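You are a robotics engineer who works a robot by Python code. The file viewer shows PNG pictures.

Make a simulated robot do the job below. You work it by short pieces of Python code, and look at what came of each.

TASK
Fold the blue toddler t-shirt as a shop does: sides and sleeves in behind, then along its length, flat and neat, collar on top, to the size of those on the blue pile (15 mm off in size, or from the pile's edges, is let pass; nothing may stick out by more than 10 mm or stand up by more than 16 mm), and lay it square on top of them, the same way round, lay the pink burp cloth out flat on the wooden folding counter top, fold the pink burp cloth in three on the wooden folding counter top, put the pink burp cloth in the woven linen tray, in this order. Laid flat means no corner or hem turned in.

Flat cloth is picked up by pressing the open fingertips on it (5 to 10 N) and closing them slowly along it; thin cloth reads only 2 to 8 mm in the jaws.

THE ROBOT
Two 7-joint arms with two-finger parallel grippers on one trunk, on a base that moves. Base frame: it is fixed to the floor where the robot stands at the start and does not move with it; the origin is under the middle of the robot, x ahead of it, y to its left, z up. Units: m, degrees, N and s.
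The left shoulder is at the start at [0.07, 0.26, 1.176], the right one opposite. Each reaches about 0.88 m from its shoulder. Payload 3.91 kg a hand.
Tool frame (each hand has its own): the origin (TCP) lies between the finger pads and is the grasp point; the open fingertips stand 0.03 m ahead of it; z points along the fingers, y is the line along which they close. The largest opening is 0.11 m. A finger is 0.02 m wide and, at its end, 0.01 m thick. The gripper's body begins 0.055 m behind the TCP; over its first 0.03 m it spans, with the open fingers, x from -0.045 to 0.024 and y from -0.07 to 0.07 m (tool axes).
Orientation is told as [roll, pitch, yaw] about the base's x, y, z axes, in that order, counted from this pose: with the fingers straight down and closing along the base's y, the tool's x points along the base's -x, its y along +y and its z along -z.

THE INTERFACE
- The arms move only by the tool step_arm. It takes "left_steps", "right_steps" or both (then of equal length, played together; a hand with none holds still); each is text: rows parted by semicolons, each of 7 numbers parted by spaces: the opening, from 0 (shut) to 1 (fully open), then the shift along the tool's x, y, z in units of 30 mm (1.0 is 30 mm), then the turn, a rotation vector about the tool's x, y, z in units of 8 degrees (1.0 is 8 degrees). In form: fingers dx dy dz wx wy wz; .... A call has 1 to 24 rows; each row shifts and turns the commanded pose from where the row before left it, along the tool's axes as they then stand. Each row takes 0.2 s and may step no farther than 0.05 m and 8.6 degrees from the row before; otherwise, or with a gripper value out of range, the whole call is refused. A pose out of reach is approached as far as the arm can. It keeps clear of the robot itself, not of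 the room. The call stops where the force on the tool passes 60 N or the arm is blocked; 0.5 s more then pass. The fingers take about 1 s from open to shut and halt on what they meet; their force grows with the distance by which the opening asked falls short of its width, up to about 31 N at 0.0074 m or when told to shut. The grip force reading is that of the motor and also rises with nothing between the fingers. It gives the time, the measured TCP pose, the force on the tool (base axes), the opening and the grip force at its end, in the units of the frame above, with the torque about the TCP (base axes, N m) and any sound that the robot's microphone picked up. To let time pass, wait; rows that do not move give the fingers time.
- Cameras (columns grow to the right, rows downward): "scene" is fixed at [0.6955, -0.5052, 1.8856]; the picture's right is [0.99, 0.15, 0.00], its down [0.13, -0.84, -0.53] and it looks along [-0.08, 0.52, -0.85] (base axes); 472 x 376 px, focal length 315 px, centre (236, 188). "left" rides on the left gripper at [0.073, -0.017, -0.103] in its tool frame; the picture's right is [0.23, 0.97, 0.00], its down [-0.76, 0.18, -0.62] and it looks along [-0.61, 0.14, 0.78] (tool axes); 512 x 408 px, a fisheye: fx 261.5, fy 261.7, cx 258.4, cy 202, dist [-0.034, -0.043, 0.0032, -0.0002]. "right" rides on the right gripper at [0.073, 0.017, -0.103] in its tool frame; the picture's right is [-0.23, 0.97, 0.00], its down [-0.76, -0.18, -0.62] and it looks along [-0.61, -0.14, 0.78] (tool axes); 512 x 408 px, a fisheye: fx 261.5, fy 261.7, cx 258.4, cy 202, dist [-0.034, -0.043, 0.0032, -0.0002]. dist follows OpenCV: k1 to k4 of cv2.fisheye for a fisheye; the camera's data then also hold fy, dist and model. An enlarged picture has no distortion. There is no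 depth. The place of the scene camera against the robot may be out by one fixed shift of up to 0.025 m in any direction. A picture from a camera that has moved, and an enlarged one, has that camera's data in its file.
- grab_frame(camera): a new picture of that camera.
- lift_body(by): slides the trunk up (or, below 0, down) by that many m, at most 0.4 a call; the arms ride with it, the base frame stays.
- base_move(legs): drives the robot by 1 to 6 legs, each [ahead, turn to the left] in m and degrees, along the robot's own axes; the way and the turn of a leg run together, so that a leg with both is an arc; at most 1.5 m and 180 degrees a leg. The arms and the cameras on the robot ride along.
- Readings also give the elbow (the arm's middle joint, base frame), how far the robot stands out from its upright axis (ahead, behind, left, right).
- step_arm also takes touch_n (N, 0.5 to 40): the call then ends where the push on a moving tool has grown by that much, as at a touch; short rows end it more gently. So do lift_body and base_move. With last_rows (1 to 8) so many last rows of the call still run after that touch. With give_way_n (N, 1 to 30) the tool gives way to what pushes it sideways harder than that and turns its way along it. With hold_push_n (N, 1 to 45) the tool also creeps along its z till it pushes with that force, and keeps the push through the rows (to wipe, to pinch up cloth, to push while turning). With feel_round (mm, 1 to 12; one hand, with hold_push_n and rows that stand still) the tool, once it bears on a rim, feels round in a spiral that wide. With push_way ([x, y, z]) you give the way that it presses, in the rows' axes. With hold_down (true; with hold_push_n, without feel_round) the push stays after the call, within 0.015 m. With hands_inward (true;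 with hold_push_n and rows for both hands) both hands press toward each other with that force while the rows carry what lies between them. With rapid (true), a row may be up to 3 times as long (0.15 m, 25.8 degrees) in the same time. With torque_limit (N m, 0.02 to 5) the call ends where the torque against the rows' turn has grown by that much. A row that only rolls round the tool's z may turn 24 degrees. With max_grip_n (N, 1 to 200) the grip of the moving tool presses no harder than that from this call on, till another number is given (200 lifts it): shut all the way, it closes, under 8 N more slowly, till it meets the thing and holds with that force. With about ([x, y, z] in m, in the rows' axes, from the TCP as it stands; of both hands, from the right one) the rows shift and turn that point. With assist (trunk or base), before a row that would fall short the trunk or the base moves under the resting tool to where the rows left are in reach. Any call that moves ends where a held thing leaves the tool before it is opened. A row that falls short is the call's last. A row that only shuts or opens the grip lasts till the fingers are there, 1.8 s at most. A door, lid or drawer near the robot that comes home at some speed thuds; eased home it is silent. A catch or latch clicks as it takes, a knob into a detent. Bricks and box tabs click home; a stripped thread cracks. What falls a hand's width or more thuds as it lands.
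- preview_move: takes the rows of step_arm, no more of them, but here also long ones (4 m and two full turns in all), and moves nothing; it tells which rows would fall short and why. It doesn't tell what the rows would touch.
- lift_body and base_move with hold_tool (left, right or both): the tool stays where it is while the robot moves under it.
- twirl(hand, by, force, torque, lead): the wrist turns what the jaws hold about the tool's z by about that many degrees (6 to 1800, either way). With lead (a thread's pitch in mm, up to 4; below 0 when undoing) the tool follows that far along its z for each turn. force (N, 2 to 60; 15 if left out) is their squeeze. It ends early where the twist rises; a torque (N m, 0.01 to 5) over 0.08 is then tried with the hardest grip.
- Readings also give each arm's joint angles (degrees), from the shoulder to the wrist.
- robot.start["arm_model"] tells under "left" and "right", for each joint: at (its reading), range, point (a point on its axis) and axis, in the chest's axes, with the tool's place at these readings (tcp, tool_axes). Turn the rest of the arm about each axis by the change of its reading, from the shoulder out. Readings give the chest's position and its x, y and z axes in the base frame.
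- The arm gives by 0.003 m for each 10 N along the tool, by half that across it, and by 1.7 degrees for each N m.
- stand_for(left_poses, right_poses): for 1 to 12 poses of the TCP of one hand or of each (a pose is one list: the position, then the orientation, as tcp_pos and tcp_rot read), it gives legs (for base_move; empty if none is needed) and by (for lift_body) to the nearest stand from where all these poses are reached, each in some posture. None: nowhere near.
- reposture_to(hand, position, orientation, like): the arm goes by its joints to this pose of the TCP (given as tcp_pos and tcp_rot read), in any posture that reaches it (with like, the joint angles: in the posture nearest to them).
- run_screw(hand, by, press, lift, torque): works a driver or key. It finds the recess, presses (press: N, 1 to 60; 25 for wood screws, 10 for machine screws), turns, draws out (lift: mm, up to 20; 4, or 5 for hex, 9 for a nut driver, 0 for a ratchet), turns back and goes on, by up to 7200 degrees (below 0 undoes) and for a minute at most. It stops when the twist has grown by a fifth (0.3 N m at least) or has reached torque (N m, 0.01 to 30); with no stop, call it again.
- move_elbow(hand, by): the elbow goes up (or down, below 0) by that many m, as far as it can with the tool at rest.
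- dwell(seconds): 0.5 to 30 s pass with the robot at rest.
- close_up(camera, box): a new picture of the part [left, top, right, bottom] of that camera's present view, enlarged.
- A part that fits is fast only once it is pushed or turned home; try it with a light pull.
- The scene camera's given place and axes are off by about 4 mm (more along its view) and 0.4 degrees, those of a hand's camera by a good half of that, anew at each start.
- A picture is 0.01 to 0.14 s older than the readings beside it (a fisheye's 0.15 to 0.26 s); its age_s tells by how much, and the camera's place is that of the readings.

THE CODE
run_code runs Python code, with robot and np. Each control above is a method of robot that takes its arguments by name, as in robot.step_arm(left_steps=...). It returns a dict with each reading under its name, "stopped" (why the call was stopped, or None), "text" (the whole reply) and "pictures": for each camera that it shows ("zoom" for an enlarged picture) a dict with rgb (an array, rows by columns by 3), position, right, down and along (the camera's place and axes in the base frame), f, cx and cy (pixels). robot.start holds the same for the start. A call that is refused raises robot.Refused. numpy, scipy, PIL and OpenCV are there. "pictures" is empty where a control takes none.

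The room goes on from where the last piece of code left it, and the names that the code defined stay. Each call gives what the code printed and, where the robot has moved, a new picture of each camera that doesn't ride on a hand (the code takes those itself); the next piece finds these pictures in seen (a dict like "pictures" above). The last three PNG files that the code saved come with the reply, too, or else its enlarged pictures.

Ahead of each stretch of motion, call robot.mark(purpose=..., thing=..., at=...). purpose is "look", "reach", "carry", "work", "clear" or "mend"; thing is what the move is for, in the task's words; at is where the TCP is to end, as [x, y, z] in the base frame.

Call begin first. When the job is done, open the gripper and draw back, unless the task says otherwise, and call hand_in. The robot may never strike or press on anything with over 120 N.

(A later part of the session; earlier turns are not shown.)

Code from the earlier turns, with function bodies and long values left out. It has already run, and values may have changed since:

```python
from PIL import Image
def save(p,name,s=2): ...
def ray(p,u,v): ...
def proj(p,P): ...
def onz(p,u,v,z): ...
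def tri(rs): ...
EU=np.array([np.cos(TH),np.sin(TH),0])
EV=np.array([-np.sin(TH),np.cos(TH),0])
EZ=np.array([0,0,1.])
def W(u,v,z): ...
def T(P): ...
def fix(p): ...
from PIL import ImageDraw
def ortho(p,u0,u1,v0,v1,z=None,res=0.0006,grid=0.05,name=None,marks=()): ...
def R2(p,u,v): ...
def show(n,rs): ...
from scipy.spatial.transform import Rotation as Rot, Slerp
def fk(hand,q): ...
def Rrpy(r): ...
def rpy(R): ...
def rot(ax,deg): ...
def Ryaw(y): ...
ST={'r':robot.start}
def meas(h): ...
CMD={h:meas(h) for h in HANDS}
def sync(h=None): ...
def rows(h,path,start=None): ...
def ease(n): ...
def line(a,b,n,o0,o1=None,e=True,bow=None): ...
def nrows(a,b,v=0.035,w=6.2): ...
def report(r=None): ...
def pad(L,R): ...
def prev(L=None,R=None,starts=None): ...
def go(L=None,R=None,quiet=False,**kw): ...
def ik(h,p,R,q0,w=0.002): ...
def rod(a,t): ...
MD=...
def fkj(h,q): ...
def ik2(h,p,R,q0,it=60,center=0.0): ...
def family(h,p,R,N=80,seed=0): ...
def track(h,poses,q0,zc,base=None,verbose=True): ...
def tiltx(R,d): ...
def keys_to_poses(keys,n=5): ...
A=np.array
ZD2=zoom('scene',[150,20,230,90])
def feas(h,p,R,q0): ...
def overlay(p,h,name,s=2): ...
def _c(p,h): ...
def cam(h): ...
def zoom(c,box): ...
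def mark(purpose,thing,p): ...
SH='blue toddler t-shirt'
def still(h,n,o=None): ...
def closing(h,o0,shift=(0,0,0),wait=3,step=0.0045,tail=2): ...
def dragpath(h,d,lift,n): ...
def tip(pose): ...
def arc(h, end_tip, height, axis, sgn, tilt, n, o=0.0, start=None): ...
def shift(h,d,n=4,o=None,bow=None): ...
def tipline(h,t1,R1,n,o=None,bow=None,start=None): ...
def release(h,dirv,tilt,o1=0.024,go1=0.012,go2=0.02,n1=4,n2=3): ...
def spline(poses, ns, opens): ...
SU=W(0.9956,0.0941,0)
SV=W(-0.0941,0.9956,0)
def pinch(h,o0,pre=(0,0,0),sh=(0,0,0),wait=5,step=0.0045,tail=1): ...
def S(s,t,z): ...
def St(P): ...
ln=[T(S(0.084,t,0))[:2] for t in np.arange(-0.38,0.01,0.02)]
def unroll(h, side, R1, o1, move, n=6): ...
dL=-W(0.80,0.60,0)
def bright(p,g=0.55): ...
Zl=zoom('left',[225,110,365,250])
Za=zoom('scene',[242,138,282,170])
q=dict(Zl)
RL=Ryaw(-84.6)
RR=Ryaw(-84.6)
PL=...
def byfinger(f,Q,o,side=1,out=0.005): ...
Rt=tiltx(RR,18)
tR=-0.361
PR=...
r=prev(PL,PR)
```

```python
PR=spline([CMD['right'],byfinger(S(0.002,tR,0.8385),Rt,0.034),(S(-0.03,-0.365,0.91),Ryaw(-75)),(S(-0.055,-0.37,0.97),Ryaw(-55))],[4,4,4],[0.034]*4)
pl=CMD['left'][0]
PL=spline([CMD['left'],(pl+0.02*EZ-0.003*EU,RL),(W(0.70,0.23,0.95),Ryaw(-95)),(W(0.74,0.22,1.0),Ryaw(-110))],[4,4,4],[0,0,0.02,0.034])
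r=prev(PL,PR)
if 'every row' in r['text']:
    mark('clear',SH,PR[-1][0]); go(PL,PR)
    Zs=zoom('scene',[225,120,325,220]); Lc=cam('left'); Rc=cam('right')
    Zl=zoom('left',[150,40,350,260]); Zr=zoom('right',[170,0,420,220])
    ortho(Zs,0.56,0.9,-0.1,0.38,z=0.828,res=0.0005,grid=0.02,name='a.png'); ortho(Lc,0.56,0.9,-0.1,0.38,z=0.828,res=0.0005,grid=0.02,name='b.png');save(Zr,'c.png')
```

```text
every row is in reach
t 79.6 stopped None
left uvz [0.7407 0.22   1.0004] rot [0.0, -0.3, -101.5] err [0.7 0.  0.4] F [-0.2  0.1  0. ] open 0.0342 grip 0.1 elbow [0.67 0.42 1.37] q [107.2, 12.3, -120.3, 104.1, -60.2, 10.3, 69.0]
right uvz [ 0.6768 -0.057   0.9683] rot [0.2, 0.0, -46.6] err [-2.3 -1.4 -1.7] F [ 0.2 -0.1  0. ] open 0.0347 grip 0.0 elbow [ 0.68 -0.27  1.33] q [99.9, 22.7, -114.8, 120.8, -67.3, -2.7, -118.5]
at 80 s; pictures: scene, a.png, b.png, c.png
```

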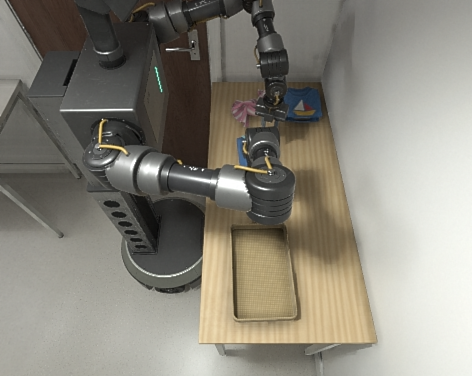

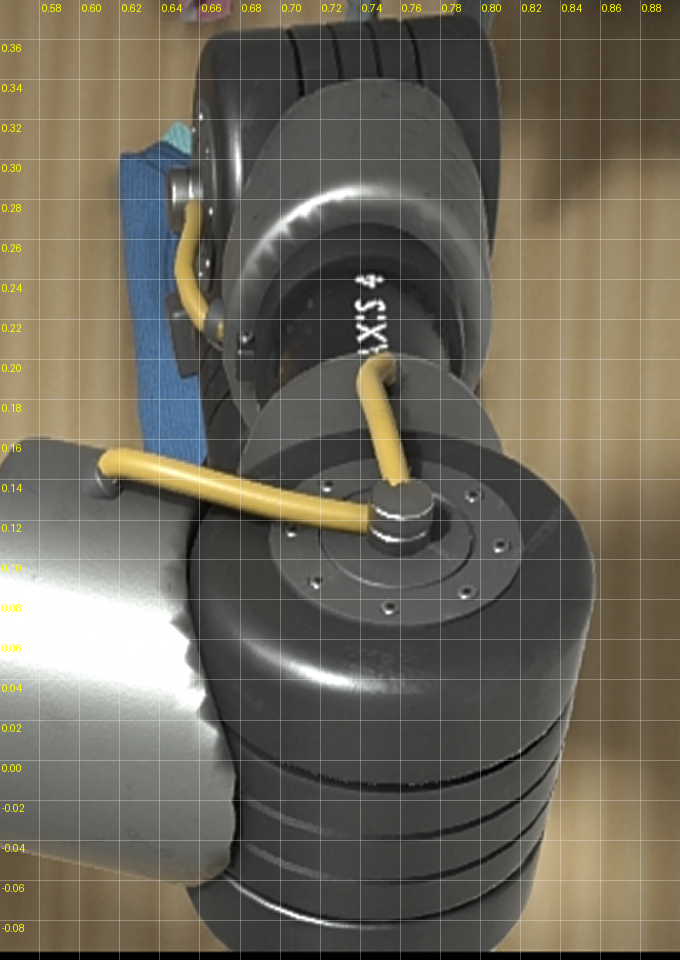

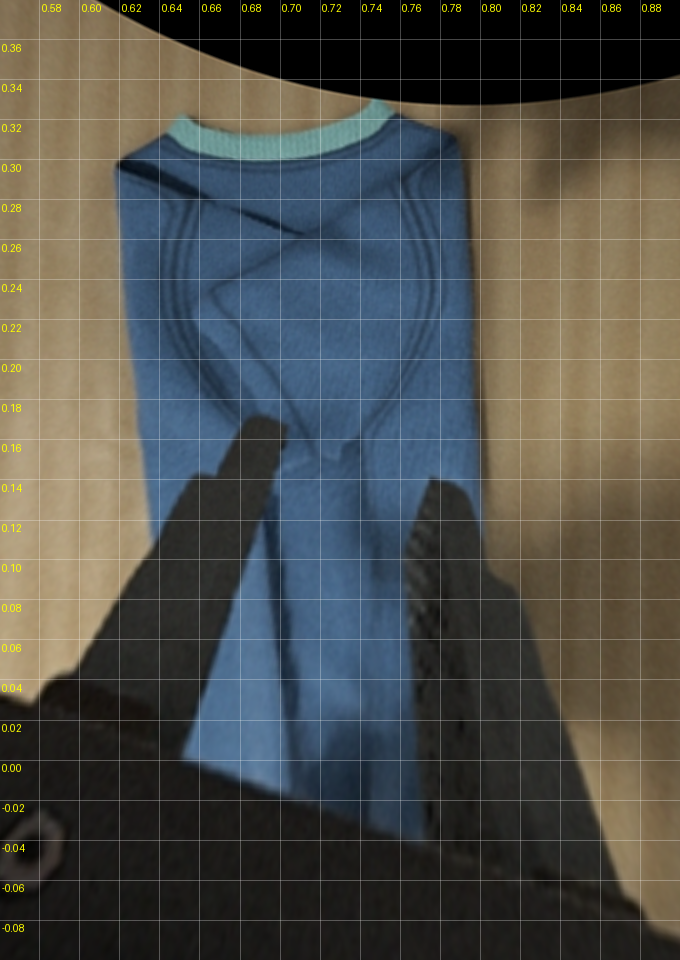

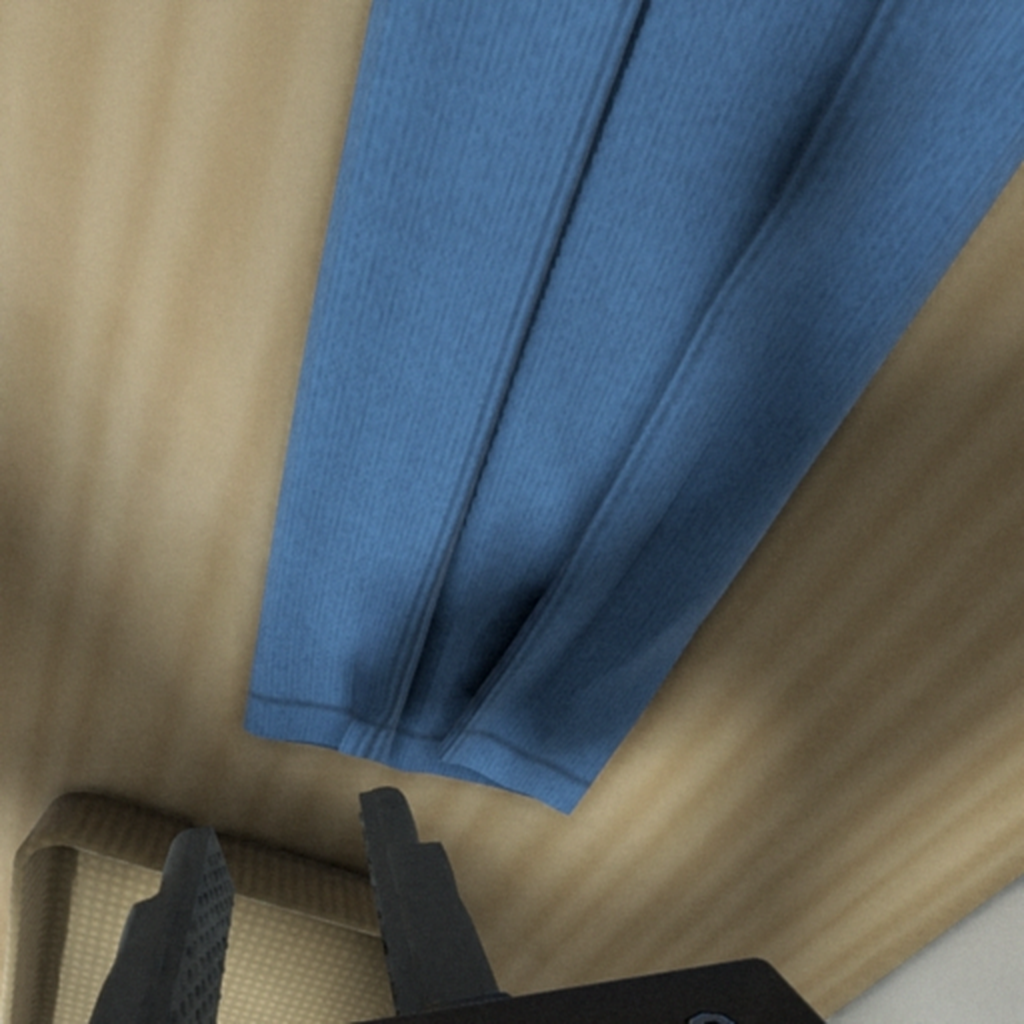

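```python
Zr2=zoom('right',[200,0,440,200])
ortho(Zr2,0.58,0.88,-0.1,0.2,z=0.828,res=0.0004,grid=0.02,name='a.png')
ortho(Zl,0.58,0.88,0.05,0.35,z=0.828,res=0.0004,grid=0.02,name='b.png')
BASE=ST['r']['robot x, y, heading']
def tochest(pose,r=None):
    r=r or ST['r']; c=A(r['chest position']); Rc_=A(r['chest axes']).T
    return Rc_.T@(pose[0]-c),Rc_.T@pose[1]
def fromchest(p,r=None):
    r=r or ST['r']; return A(r['chest position'])+A(r['chest axes']).T@p
def sim(h,poses,q0=None,n=5,dz=0):
    q=A(ST['r'][h+'_joint angles'] if q0 is None else q0,float); lo,hi=MD[h][5].T
    for i,ps in enumerate(keys_to_poses([CMD[h]]+poses if q0 is None else poses,n)):
        p,R=tochest(ps); p=p-[0,0,dz]
        q,e,pts=ik2(h,p,R,q,it=20,center=0.3); q,e,pts=ik2(h,p,R,q,it=30)
        if i%n==0: print(h,np.round(q),'err',round(e,4),'elbow',np.round(T(fromchest(pts[3])+[0,0,dz]),2),'wrist',np.round(T(fromchest(pts[5])+[0,0,dz]),2))
def bytip(t,R): return (A(t)-0.03*R[:,2],R)
def hempose(h,s,t,z,splay,tilt):
    R=Ryaw(5.4) if h=='right' else Ryaw(-174.6)
    R=rot(SU,-tilt)@rot(SV,-splay if h=='right' else splay)@R
    return bytip(S(s,t,z),R)
print(T(hempose('right',0,0,0,10,30)[1][:,2]),T(hempose('left',0,0,0,10,30)[1][:,2]))
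sim('right',[hempose('right',-0.055,-0.375,0.828,10,0),hempose('right',-0.055,-0.2,0.98,10,15),hempose('right',-0.055,-0.05,0.845,10,30)])
sim('left',[hempose('left',0.055,-0.375,0.828,10,0),hempose('left',0.055,-0.2,0.98,10,15),hempose('left',0.055,-0.05,0.845,10,30)])
```

```text
[ 0.2192112  -0.47387943 -0.85286853] [-0.12654423 -0.50655881 -0.85286853]
right [ 103.   21. -120.  120.  -62.   -1. -118.] err 0.0 elbow [ 0.68 -0.26  1.35] wrist [ 0.68 -0.06  1.16]
right [  99.    6. -147.  119.  -38.  -25. -172.] err 0.011 elbow [ 0.7  -0.17  1.31] wrist [ 0.64 -0.06  1.05]
right [ 110.  -18. -115.  105.  -73.    8. -157.] err 0.0002 elbow [ 0.65 -0.01  1.39] wrist [0.62 0.17 1.19]
right [  79.  -23. -109.   78.  -84.  -15. -172.] err 0.1186 elbow [0.64 0.02 1.2 ] wrist [0.61 0.23 1.06]
left [ 107.   12. -120.  104.  -60.   10.   69.] err 0.0 elbow [0.67 0.42 1.37] wrist [0.74 0.22 1.19]
left [  87.  -23. -136.   52.  -55.   44.   -1.] err 0.1324 elbow [0.65 0.2  1.24] wrist [0.79 0.04 1.04]
left [ 100.    9. -113.   85.  -56.   24.   -6.] err 0.0 elbow [0.68 0.4  1.33] wrist [0.81 0.18 1.19]
left [  80.   35. -110.   86.  -44.   19.  -35.] err 0.0 elbow [0.63 0.56 1.21] wrist [0.79 0.38 1.03]
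at 80 s; pictures: a.png, b.png
```

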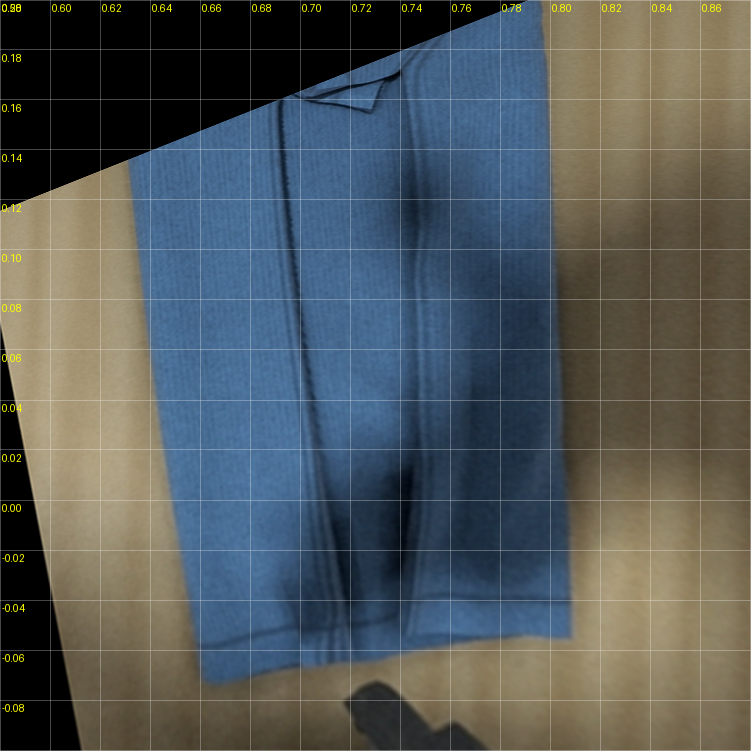

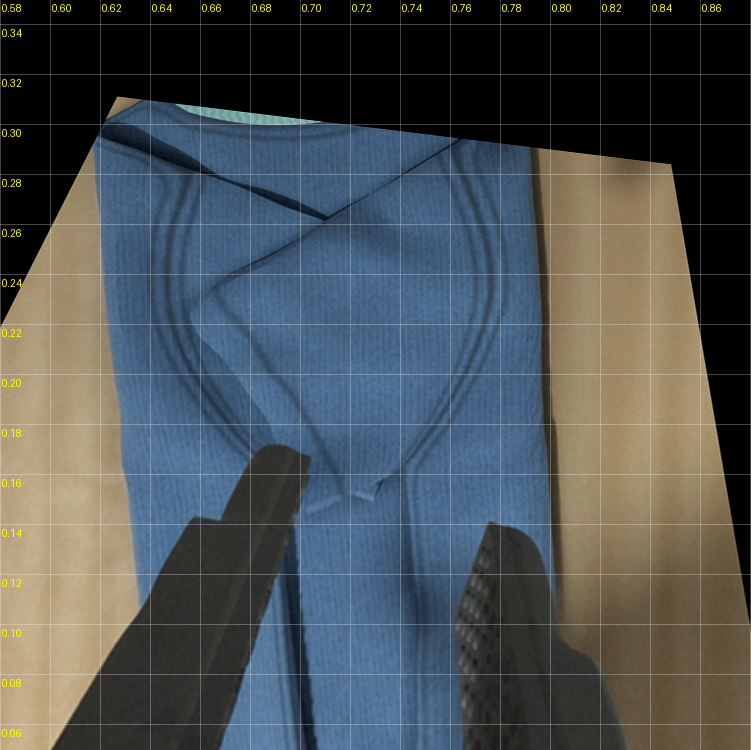

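```python
O=0.09
g0=(W(0.7212,0.084,0.853),Ryaw(-176.9))
Cc=W(0.717,0.128,0); Cf=W(0.70,0.10,0); ANG=84.6
def spinpose(pose,s):
    Rz=rot(EZ,ANG*s); c=Cc+(Cf-Cc)*s; return (c+Rz@(pose[0]-Cc),Rz@pose[1])
sim('left',[(g0[0]+0.03*EZ,g0[1]),g0,spinpose(g0,.5),spinpose(g0,1)])
def hp(h,u,v,z,splay,tilt):
    R=Ryaw(-90) if h=='left' else Ryaw(90)
    R=rot(EV,-tilt)@rot(EU,-splay if h=='left' else splay)@R
    return bytip(W(u,v,z),R)
print(T(hp('left',0,0,0,10,30)[1][:,2]),T(hp('right',0,0,0,10,30)[1][:,2]))
for dz in (0,0.08):
  sim('left',[hp('left',0.875,0.155,0.828,10,0),hp('left',0.70,0.155,0.98,10,15),hp('left',0.56,0.155,0.845,10,25)],q0=[84,-5,-130,50,-58,25,50],dz=dz)
  sim('right',[hp('right',0.875,0.045,0.828,10,0),hp('right',0.70,0.045,0.98,10,15),hp('right',0.56,0.045,0.845,10,25)],q0=[84,-5,-130,50,-58,25,50],dz=dz)
```

```text
left [ 107.   12. -120.  104.  -60.   10.   69.] err 0.0 elbow [0.67 0.42 1.37] wrist [0.74 0.22 1.19]
left [  89.   -8. -118.   83.  -62.    3.    4.] err 0.0 elbow [0.68 0.29 1.26] wrist [0.72 0.08 1.07]
left [  84.   -8. -117.   78.  -63.   -1.   -1.] err 0.0 elbow [0.68 0.29 1.22] wrist [0.72 0.08 1.04]
left [  83.   -8. -116.   73.  -64.    1.   37.] err 0.0 elbow [0.68 0.29 1.22] wrist [0.74 0.08 1.04]
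left [  84.   -6. -116.   75.  -64.    0.   79.] err 0.0 elbow [0.68 0.3  1.22] wrist [0.74 0.1  1.04]
[ 0.49240388 -0.17364818 -0.85286853] [ 0.49240388  0.17364818 -0.85286853]
left [  82.   -3. -120.   45.  -55.   20.   55.] err 0.0 elbow [0.68 0.32 1.21] wrist [0.87 0.19 1.04]
left [ 105.   11. -114.  123.  -59.  -15.  106.] err 0.0 elbow [0.68 0.41 1.37] wrist [0.64 0.19 1.19]
left [  84.  -23. -139.  135.  -84.  -54.  166.] err 0.0 elbow [0.65 0.2  1.22] wrist [0.47 0.19 1.04]
right [  83.    1. -118.   49.  -55.   18.   56.] err 0.0 elbow [ 0.69 -0.13  1.22] wrist [0.87 0.01 1.04]
right [ 106.   12. -115.  125.  -60.  -16.  108.] err 0.0 elbow [ 0.68 -0.21  1.37] wrist [0.64 0.01 1.19]
right [  84.  -23. -141.  136.  -84.  -55.  169.] err 0.0021 elbow [0.65 0.01 1.22] wrist [0.47 0.01 1.04]
left [  72.  -12. -135.   24.  -44.   33.   55.] err 0.0 elbow [0.65 0.27 1.22] wrist [0.87 0.19 1.04]
left [  92.   11. -114.  117.  -61.  -25.   99.] err 0.0 elbow [0.69 0.41 1.36] wrist [0.64 0.19 1.19]
left [  70.   -9. -136.  120.  -75.  -64.  136.] err 0.0 elbow [0.65 0.29 1.21] wrist [0.47 0.19 1.04]
right [  73.   -7. -127.   29.  -48.   26.   52.] err 0.0001 elbow [ 0.67 -0.08  1.23] wrist [0.87 0.01 1.04]
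right [  92.   13. -115.  118.  -61.  -26.  100.] err 0.0 elbow [ 0.69 -0.21  1.36] wrist [0.64 0.01 1.19]
right [  70.  -10. -138.  121.  -77.  -64.  142.] err 0.0 elbow [ 0.66 -0.07  1.21] wrist [0.47 0.01 1.04]
at 80 s; pictures: none, as the robot has not moved
```

```python
sync(); CMD['left']=(CMD['left'][0],Ryaw(-110)); CMD['right']=(CMD['right'][0],Ryaw(-55))
PL=spline([CMD['left'],(W(0.724,0.105,0.915),Ryaw(-165)),(W(0.7212,0.084,0.861),g0[1])],[10,4],[0.034,0.09,0.09])
pr0=CMD['right'][0]; pr1=W(0.80,-0.13,0.99)
PR=[(pr0+(pr1-pr0)*s2,Ryaw(-55-110*s),0.034) for s,s2 in zip(np.arange(1,15)/14,np.r_[ease(10),[1]*4])]
r=prev(PL,PR)
if 'every row' in r['text']:
    mark('reach',SH,PL[-1][0]); go(PL,PR)
    Lc=cam('left'); save(bright(Lc,.7),'a.png'); Rc=cam('right'); save(Rc,'b.png')
```

```text
every row is in reach
t 82.9 stopped None
left uvz [0.7215 0.0831 0.8602] rot [-0.1, 0.1, -168.2] err [ 0.3 -0.9 -0.8] F [-0.1  0.   0.2] open 0.0904 grip 0.0 elbow [0.68 0.28 1.25] q [89.2, -10.0, -123.9, 80.9, -56.6, 4.1, 4.9]
right uvz [ 0.8007 -0.1291  0.9902] rot [-0.1, -0.1, -156.4] err [0.7 0.9 0.2] F [0.  0.1 0.1] open 0.0347 grip 0.0 elbow [ 0.66 -0.31  1.32] q [100.1, 28.6, -112.6, 93.9, -71.7, 7.8, -39.5]
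at 83 s; pictures: scene, a.png, b.png
```

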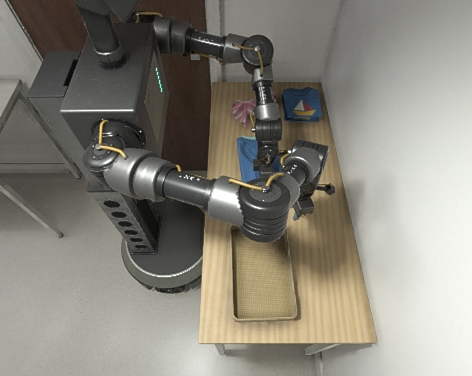

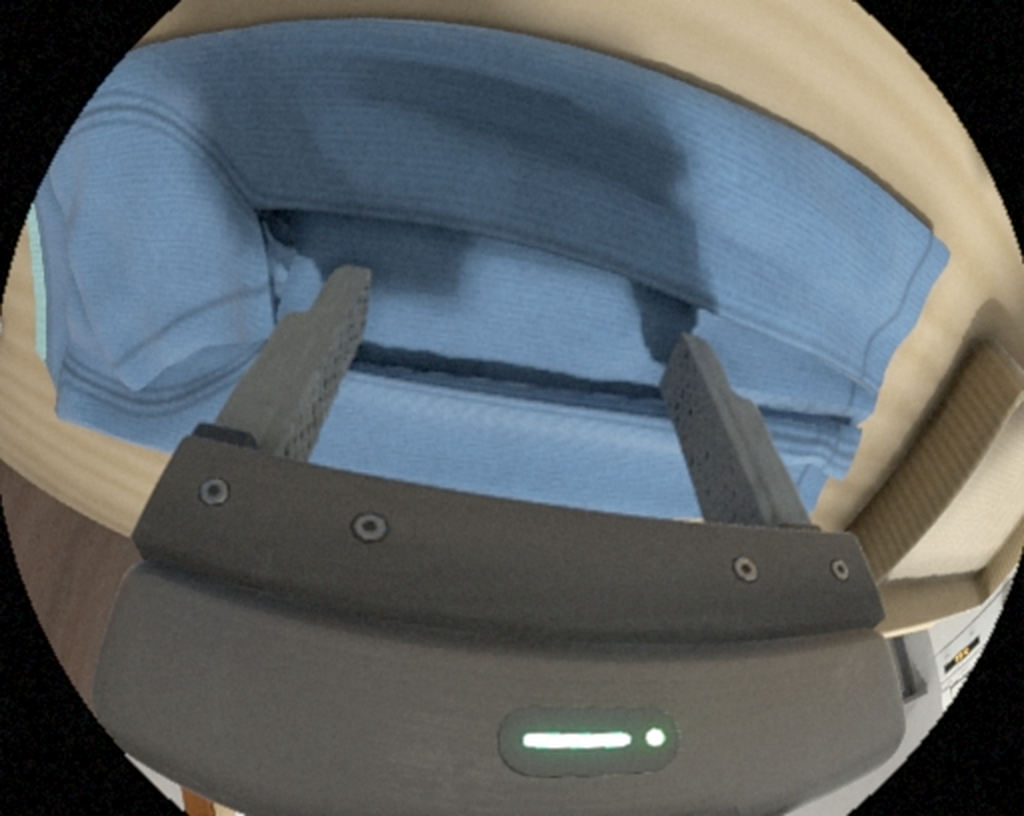

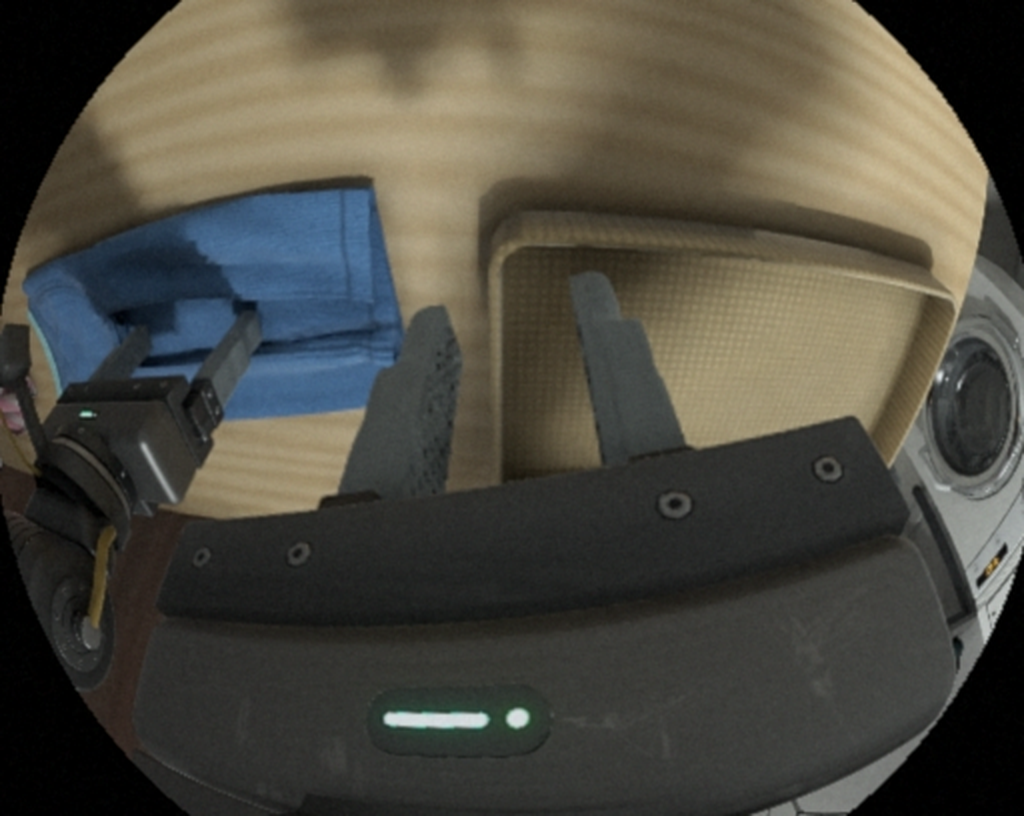

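```python
g1=(CMD['left'][0].copy(),CMD['left'][1])
SP=[spinpose(g1,s)+(0.09,) for s in ease(18)]
mark('work',SH,SP[-1][0])
go([(g1[0]-0.003*EZ,g1[1],0.09)]*6+[(p-0.003*EZ,R,o) for p,R,o in SP[:7]],hold_push_n=4)
Lc=cam('left'); save(bright(Lc,.7),'a.png'); Rc=cam('right'); save(Rc,'b.png')
```

```text
t 86.0 stopped None
left uvz [0.7366 0.0814 0.8529] rot [0.0, 0.1, -138.2] err [ 0.  -0.7 -5.1] F [-0.2  0.3  3. ] open 0.0904 grip 0.0 elbow [0.68 0.28 1.23] q [84.8, -9.0, -118.5, 74.4, -62.1, 2.1, 27.7]
right uvz [ 0.8002 -0.1291  0.9905] rot [-0.1, 0.0, -156.2] err [0.2 0.9 0.5] F [-0.1  0.2  0.2] open 0.0347 grip 0.1 elbow [ 0.66 -0.31  1.32] q [100.2, 28.6, -112.6, 93.9, -71.6, 7.8, -39.7]
at 86 s; pictures: scene, a.png, b.png
```

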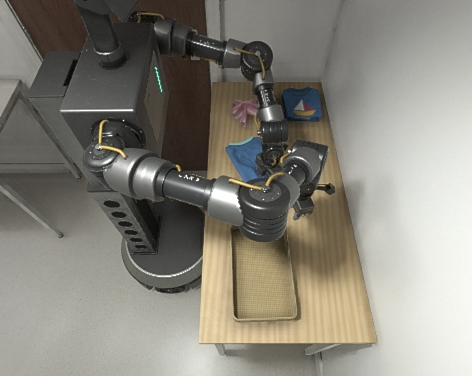

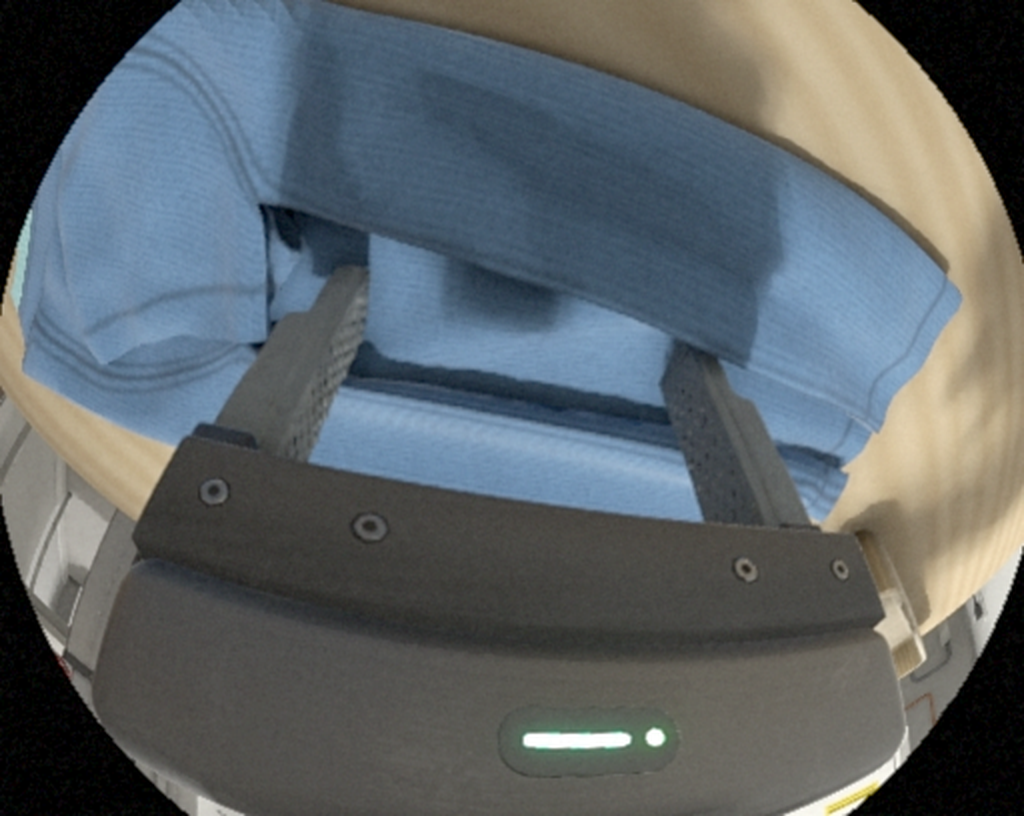

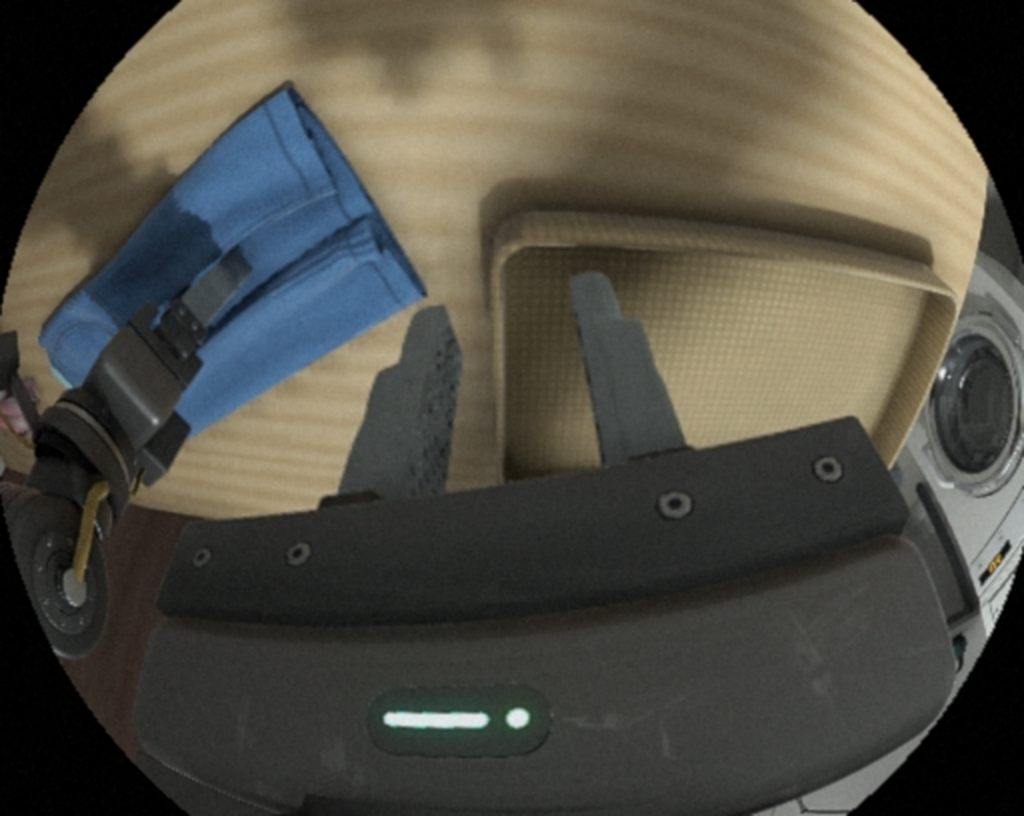

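```python
rest=[spinpose(g1,s) for s in (ease(18)[6]+(1.03-ease(18)[6])*ease(12))]
go([(p-0.003*EZ,R,0.09) for p,R in rest],hold_push_n=4)
Lc=cam('left'); save(bright(Lc,.7),'a.png'); Rc=cam('right'); Zr=zoom('right',[0,10,230,240])
ortho(Zr,0.48,0.96,-0.05,0.25,z=0.826,res=0.0005,grid=0.02,name='b.png')
Zs=zoom('scene',[200,130,320,230]); ortho(Zs,0.48,0.96,-0.05,0.25,z=0.826,res=0.0005,grid=0.02,name='c.png');
```

```text
t 88.8 stopped None
left uvz [0.7436 0.0999 0.8528] rot [0.1, 0.2, -81.5] err [-0.1 -1.2 -5.2] F [0.8 0.4 3.4] open 0.0904 grip 0.1 elbow [0.68 0.31 1.2 ] q [78.8, -4.2, -106.3, 72.8, -72.1, -6.3, 76.7]
right uvz [ 0.8004 -0.1292  0.9903] rot [-0.1, 0.0, -156.2] err [0.4 0.8 0.3] F [-0.1  0.1  0. ] open 0.0347 grip 0.1 elbow [ 0.66 -0.31  1.32] q [100.2, 28.6, -112.6, 93.9, -71.6, 7.8, -39.7]
at 89 s; pictures: scene, a.png, b.png, c.png
```

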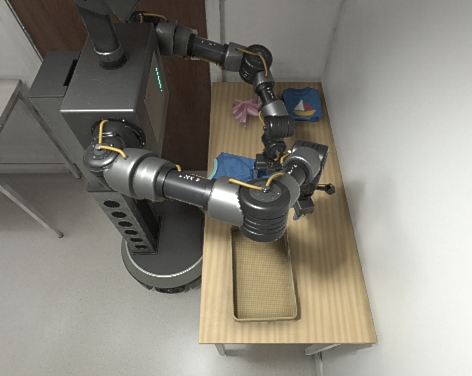

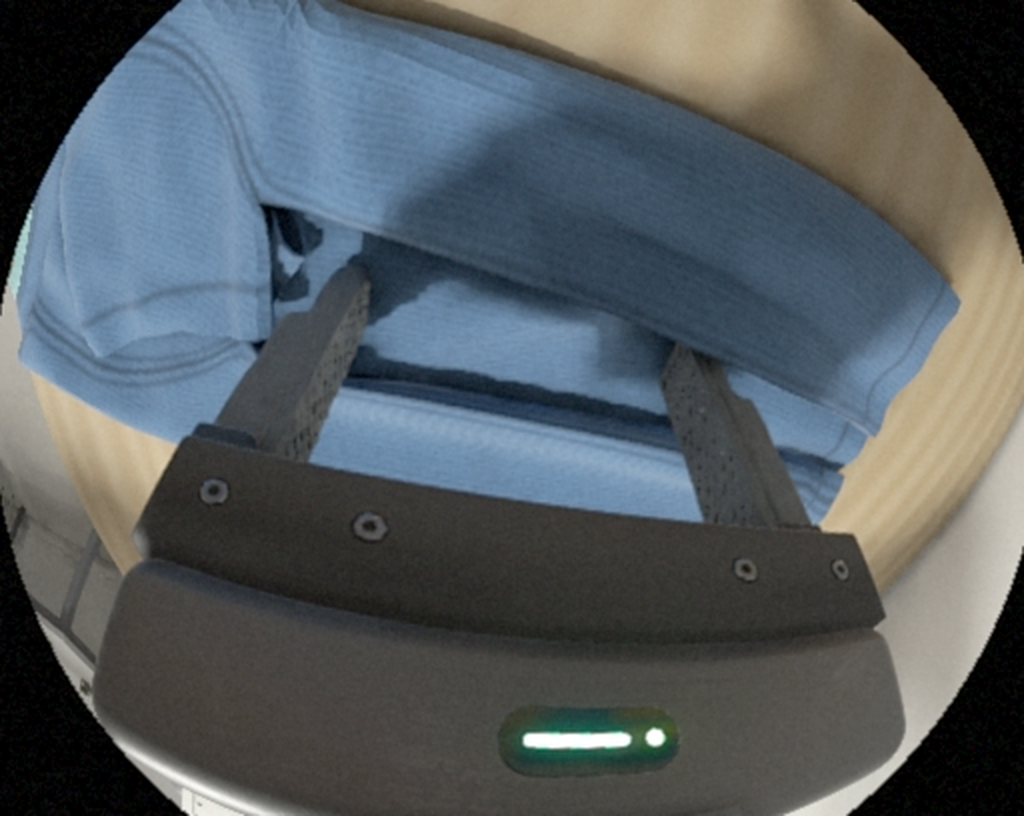

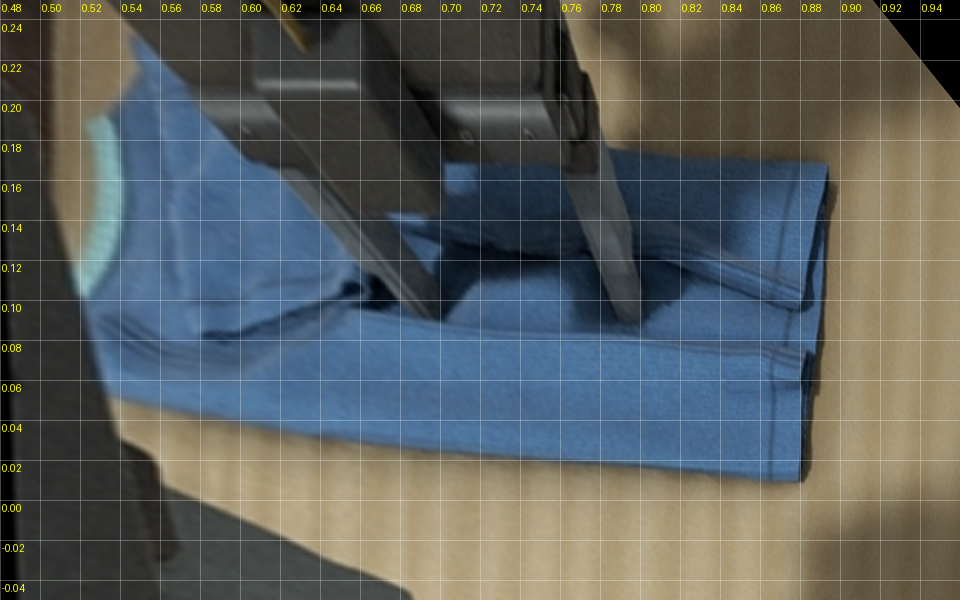

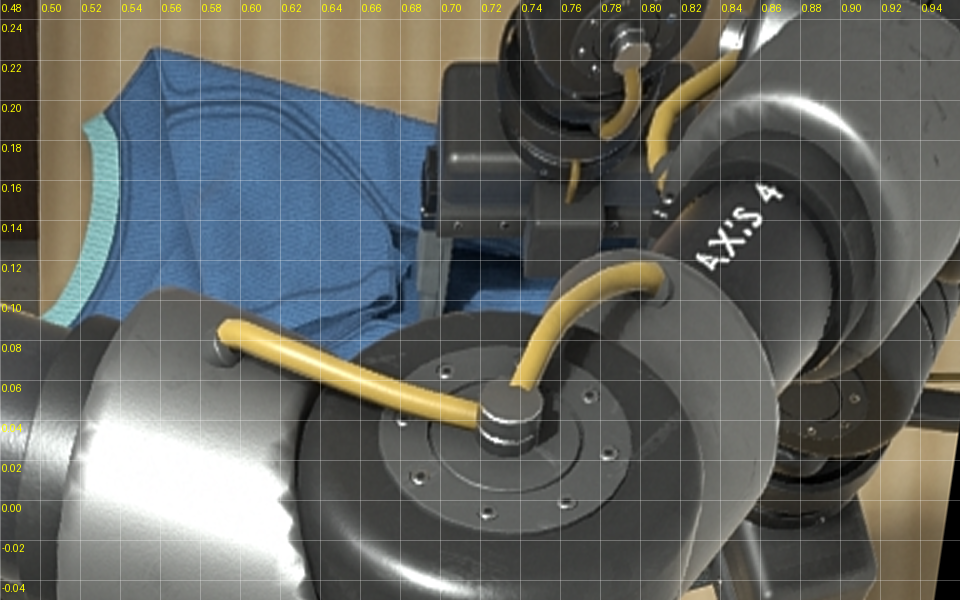

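```python
p,R=CMD['left']; piv=W(0.69,0.101,0)
P=[(piv+rot(EZ,-10*s)@(p-piv),rot(EZ,-10*s)@R,0.09) for s in ease(5)]
mark('work',SH,P[-1][0]); go(P,hold_push_n=4)
Lc=cam('left'); save(bright(Lc,.7),'a.png'); Rc=cam('right'); Zr=zoom('right',[0,10,230,240])
ortho(Zr,0.48,0.96,-0.05,0.25,z=0.826,res=0.0005,grid=0.02,name='b.png')
Zs=zoom('scene',[200,130,320,230]); ortho(Zs,0.48,0.96,-0.05,0.25,z=0.826,res=0.0005,grid=0.02,name='c.png');
```

```text
t 90.3 stopped None
left uvz [0.7431 0.091  0.8528] rot [0.0, 0.1, -91.1] err [ 0.3 -0.8 -5.2] F [-0.4  0.9  3.2] open 0.0904 grip 0.0 elbow [0.68 0.3  1.2 ] q [79.5, -5.7, -107.9, 71.6, -70.9, -4.8, 67.7]
right uvz [ 0.8002 -0.1291  0.9905] rot [-0.1, 0.0, -156.2] err [0.2 0.9 0.5] F [0.  0.  0.1] open 0.0347 grip 0.1 elbow [ 0.66 -0.31  1.32] q [100.2, 28.6, -112.6, 93.9, -71.7, 7.8, -39.7]
at 90 s; pictures: scene, a.png, b.png, c.png
```

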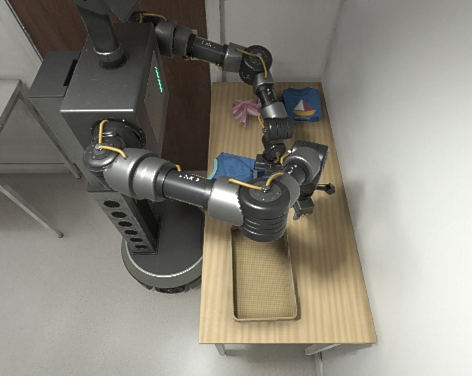

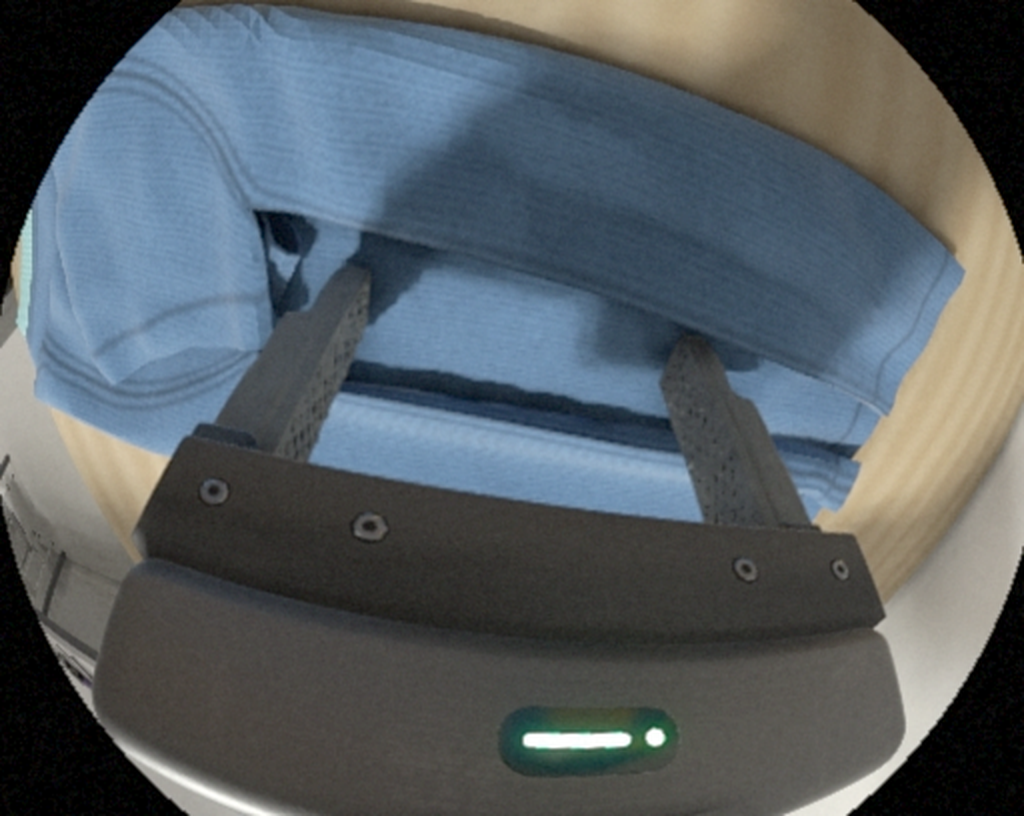

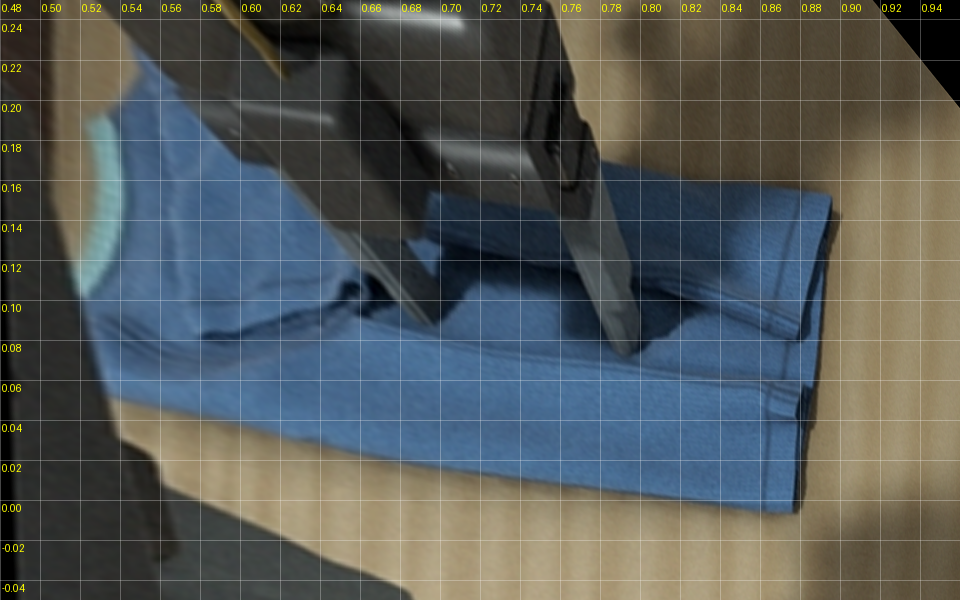

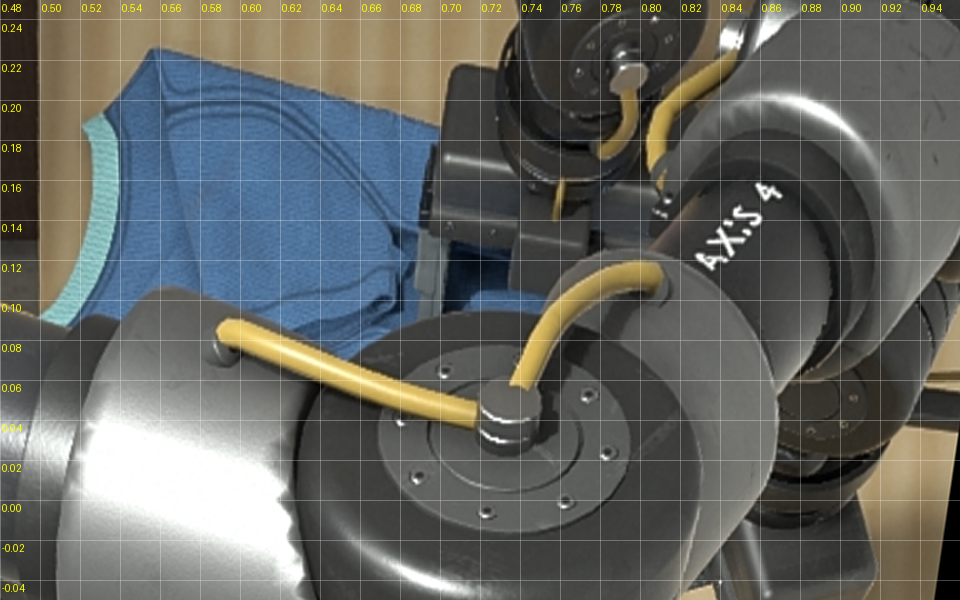

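```python
sync('left'); CMD['left']=(CMD['left'][0]-0.001*EZ,Ryaw(-99.8))
AX=-7.0; HU=rot(EZ,AX)@EU; HV=rot(EZ,AX)@EV
def hp(h,t,splay,tilt,ax=AX):
    R=Ryaw(-90) if h=='left' else Ryaw(90)
    R=rot(EZ,ax)@rot(EV,-tilt)@rot(EU,-splay if h=='left' else splay)@R
    return bytip(t,R)
O=0.035
eL=W(0.892,0.126,0); eR=W(0.8795,0.016,0)
for sp in (6,9,12):
    gL=hp('left',eL-HU*(0.005+O/2)+0.86*EZ,sp,0); gR=hp('right',eR-HU*(0.005+O/2)+0.86*EZ,sp,0)
    PL=spline([CMD['left'],(CMD['left'][0]+0.04*EZ,CMD['left'][1]),(gL[0]+W(-0.02,0.02,0.04),gL[1]),gL],[3,9,5],[0.09,0.09,O,O])
    pr0=CMD['right'][0]; Rw=Rot.from_matrix(gR[1]@CMD['right'][1].T).as_rotvec()
    PR=[(pr0+(gR[0]-pr0)*s2,Rot.from_rotvec(Rw*s).as_matrix()@CMD['right'][1],O) for s,s2 in zip(np.minimum(1,np.arange(1,18)/15),ease(17))]
    print(sp); r=prev(PL,PR)
```

```text
6
every row is in reach
9
every row is in reach
12
every row is in reach
at 90 s; pictures: scene
```

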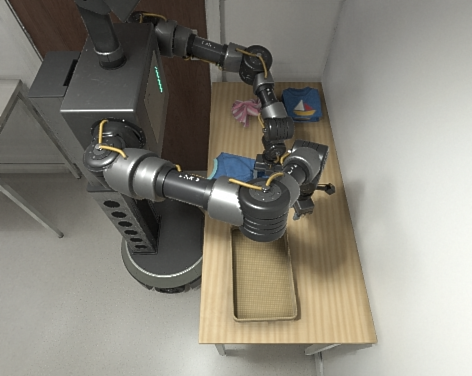

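```python
for gap,sp in ((0.11,0),(0.07,0),(0.02,0)):
    c=(eL+eR)/2-HU*0.022+0.86*EZ
    gL=hp('left',c+HV*gap/2,sp,0); gR=hp('right',c-HV*gap/2,sp,0)
    PL=spline([CMD['left'],(CMD['left'][0]+0.04*EZ,CMD['left'][1]),(gL[0]+W(-0.02,0.02,0.04),gL[1]),gL],[3,9,5],[0.09,0.09,O,O])
    pr0=CMD['right'][0]; Rw=Rot.from_matrix(gR[1]@CMD['right'][1].T).as_rotvec()
    PR=[(pr0+(gR[0]-pr0)*s2,Rot.from_rotvec(Rw*s).as_matrix()@CMD['right'][1],O) for s,s2 in zip(np.minimum(1,np.arange(1,18)/15),ease(17))]
    print(gap,sp); r=prev(PL,PR)
# size of the box on the hand's back, from the start picture of the left hand
P0=A(robot.start['left_tcp_pos']); R0l=Rrpy(robot.start['left_tcp_rot'])
I=Image.fromarray(ZD2['rgb']).resize((944,752)); d=ImageDraw.Draw(I)
for x in (-0.024,-0.045,-0.06):
    for y in (-0.015,0.015):
        px=proj(fix(ZD2),A([P0+R0l@A([x,y,z]) for z in (-0.055,-0.12)]))*2; d.line([tuple(a) for a in px],fill=(255,0,0))
I.save('a.png')
```

```text
0.11 0
every row is in reach
0.07 0
left hand would fall short: row 15 (row 15: the arm would meet the other arm; short by 0.011 m and 0.0 degrees; another posture of the arm reaches the last pose; with assist the robot looks for a place from which the rows are in reach)
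right hand would fall short: row 15 (row 15: the arm would meet the other arm; short by 0.01 m and 7.0 degrees; another posture of the arm reaches the last pose; with assist the robot looks for a place from which the rows are in reach)
0.02 0
left hand would fall short: row 12 (row 12: the arm would meet the other arm; short by 0.006 m and 0.0 degrees; another posture of the arm reaches the last pose; with assist the robot looks for a place from which the rows are in reach)
right hand would fall short: row 12 (row 12: the arm would meet the other arm; short by 0.016 m and 7.0 degrees; another posture of the arm reaches the last pose; with assist the robot looks for a place from which the rows are in reach)
at 90 s; pictures: scene, a.png
```

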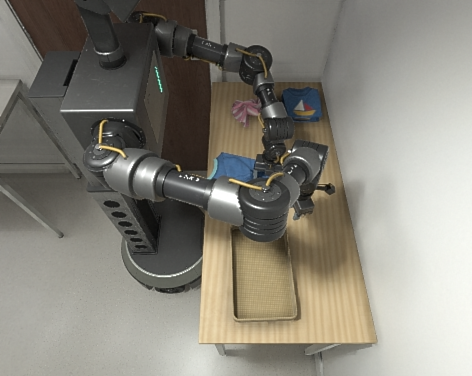

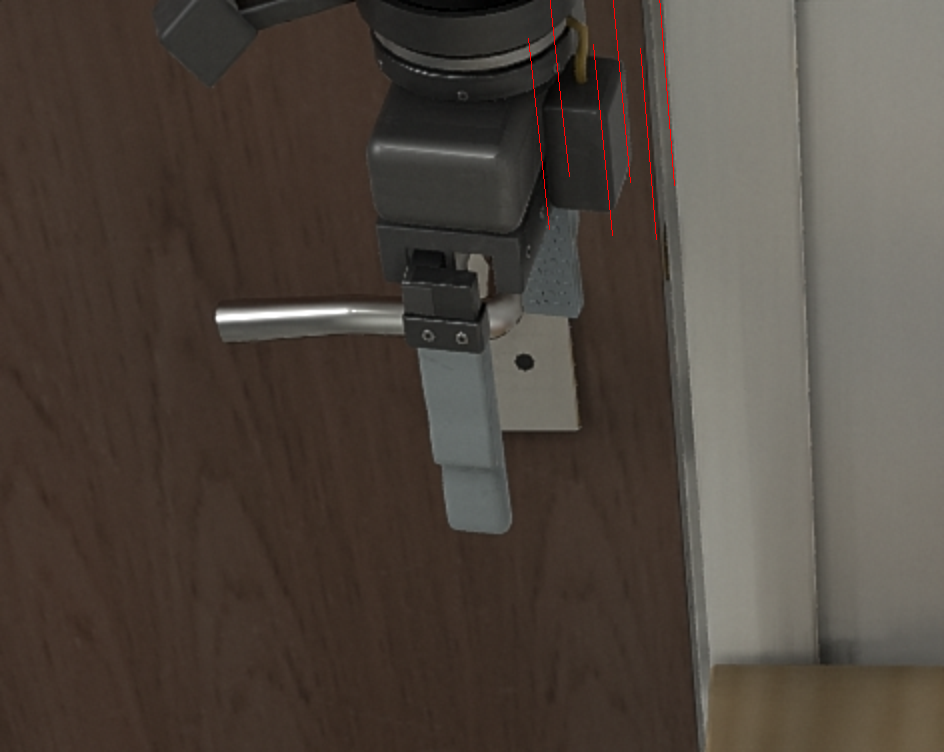

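```python
sp=3
gL=hp('left',eL-HU*(0.005+O/2)+0.85*EZ,sp,0); gR=hp('right',eR-HU*(0.005+O/2)+0.85*EZ,sp,0)
PL=spline([CMD['left'],(CMD['left'][0]+0.04*EZ,CMD['left'][1]),(gL[0]+W(-0.02,0.02,0.04),gL[1]),gL],[3,9,5],[0.09,0.09,O,O])
pr0=CMD['right'][0]; Rw=Rot.from_matrix(gR[1]@CMD['right'][1].T).as_rotvec()
PR=[(pr0+(gR[0]-pr0)*s2,Rot.from_rotvec(Rw*s).as_matrix()@CMD['right'][1],O) for s,s2 in zip(np.minimum(1,np.arange(1,18)/15),ease(17))]
r=prev(PL,PR)
if 'every row' in r['text']:
    mark('reach',SH,PL[-1][0]); go(PL,PR)
    Zl=zoom('left',[120,40,360,250]); Zr=zoom('right',[160,40,400,250])
    ortho(Zl,0.76,0.94,-0.03,0.19,z=0.828,res=0.0003,grid=0.02,name='a.png'); ortho(Zr,0.76,0.94,-0.03,0.19,z=0.828,res=0.0003,grid=0.02,name='b.png')
    Zs=zoom('scene',[200,130,320,230]); ortho(Zs,0.48,0.96,-0.05,0.25,z=0.826,res=0.0005,grid=0.02,name='c.png');
```

```text
every row is in reach
t 94.1 stopped None
left uvz [0.8699 0.1302 0.88  ] rot [0.0, -3.0, -88.5] err [ 0.  -0.1  0. ] F [-0.2  0.1 -0.1] open 0.0343 grip 0.1 elbow [0.67 0.26 1.22] q [83.3, -12.4, -120.8, 35.3, -64.3, 21.5, 46.4]
right uvz [0.8569 0.0176 0.8795] rot [-0.1, -3.0, 91.6] err [-0.1  0.4 -0.5] F [0.2 0.4 0.1] open 0.0347 grip 0.0 elbow [ 0.69 -0.15  1.21] q [80.5, 4.6, -101.5, 54.7, -72.0, 0.7, 58.7]
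at 94 s; pictures: scene, a.png, b.png, c.png
```

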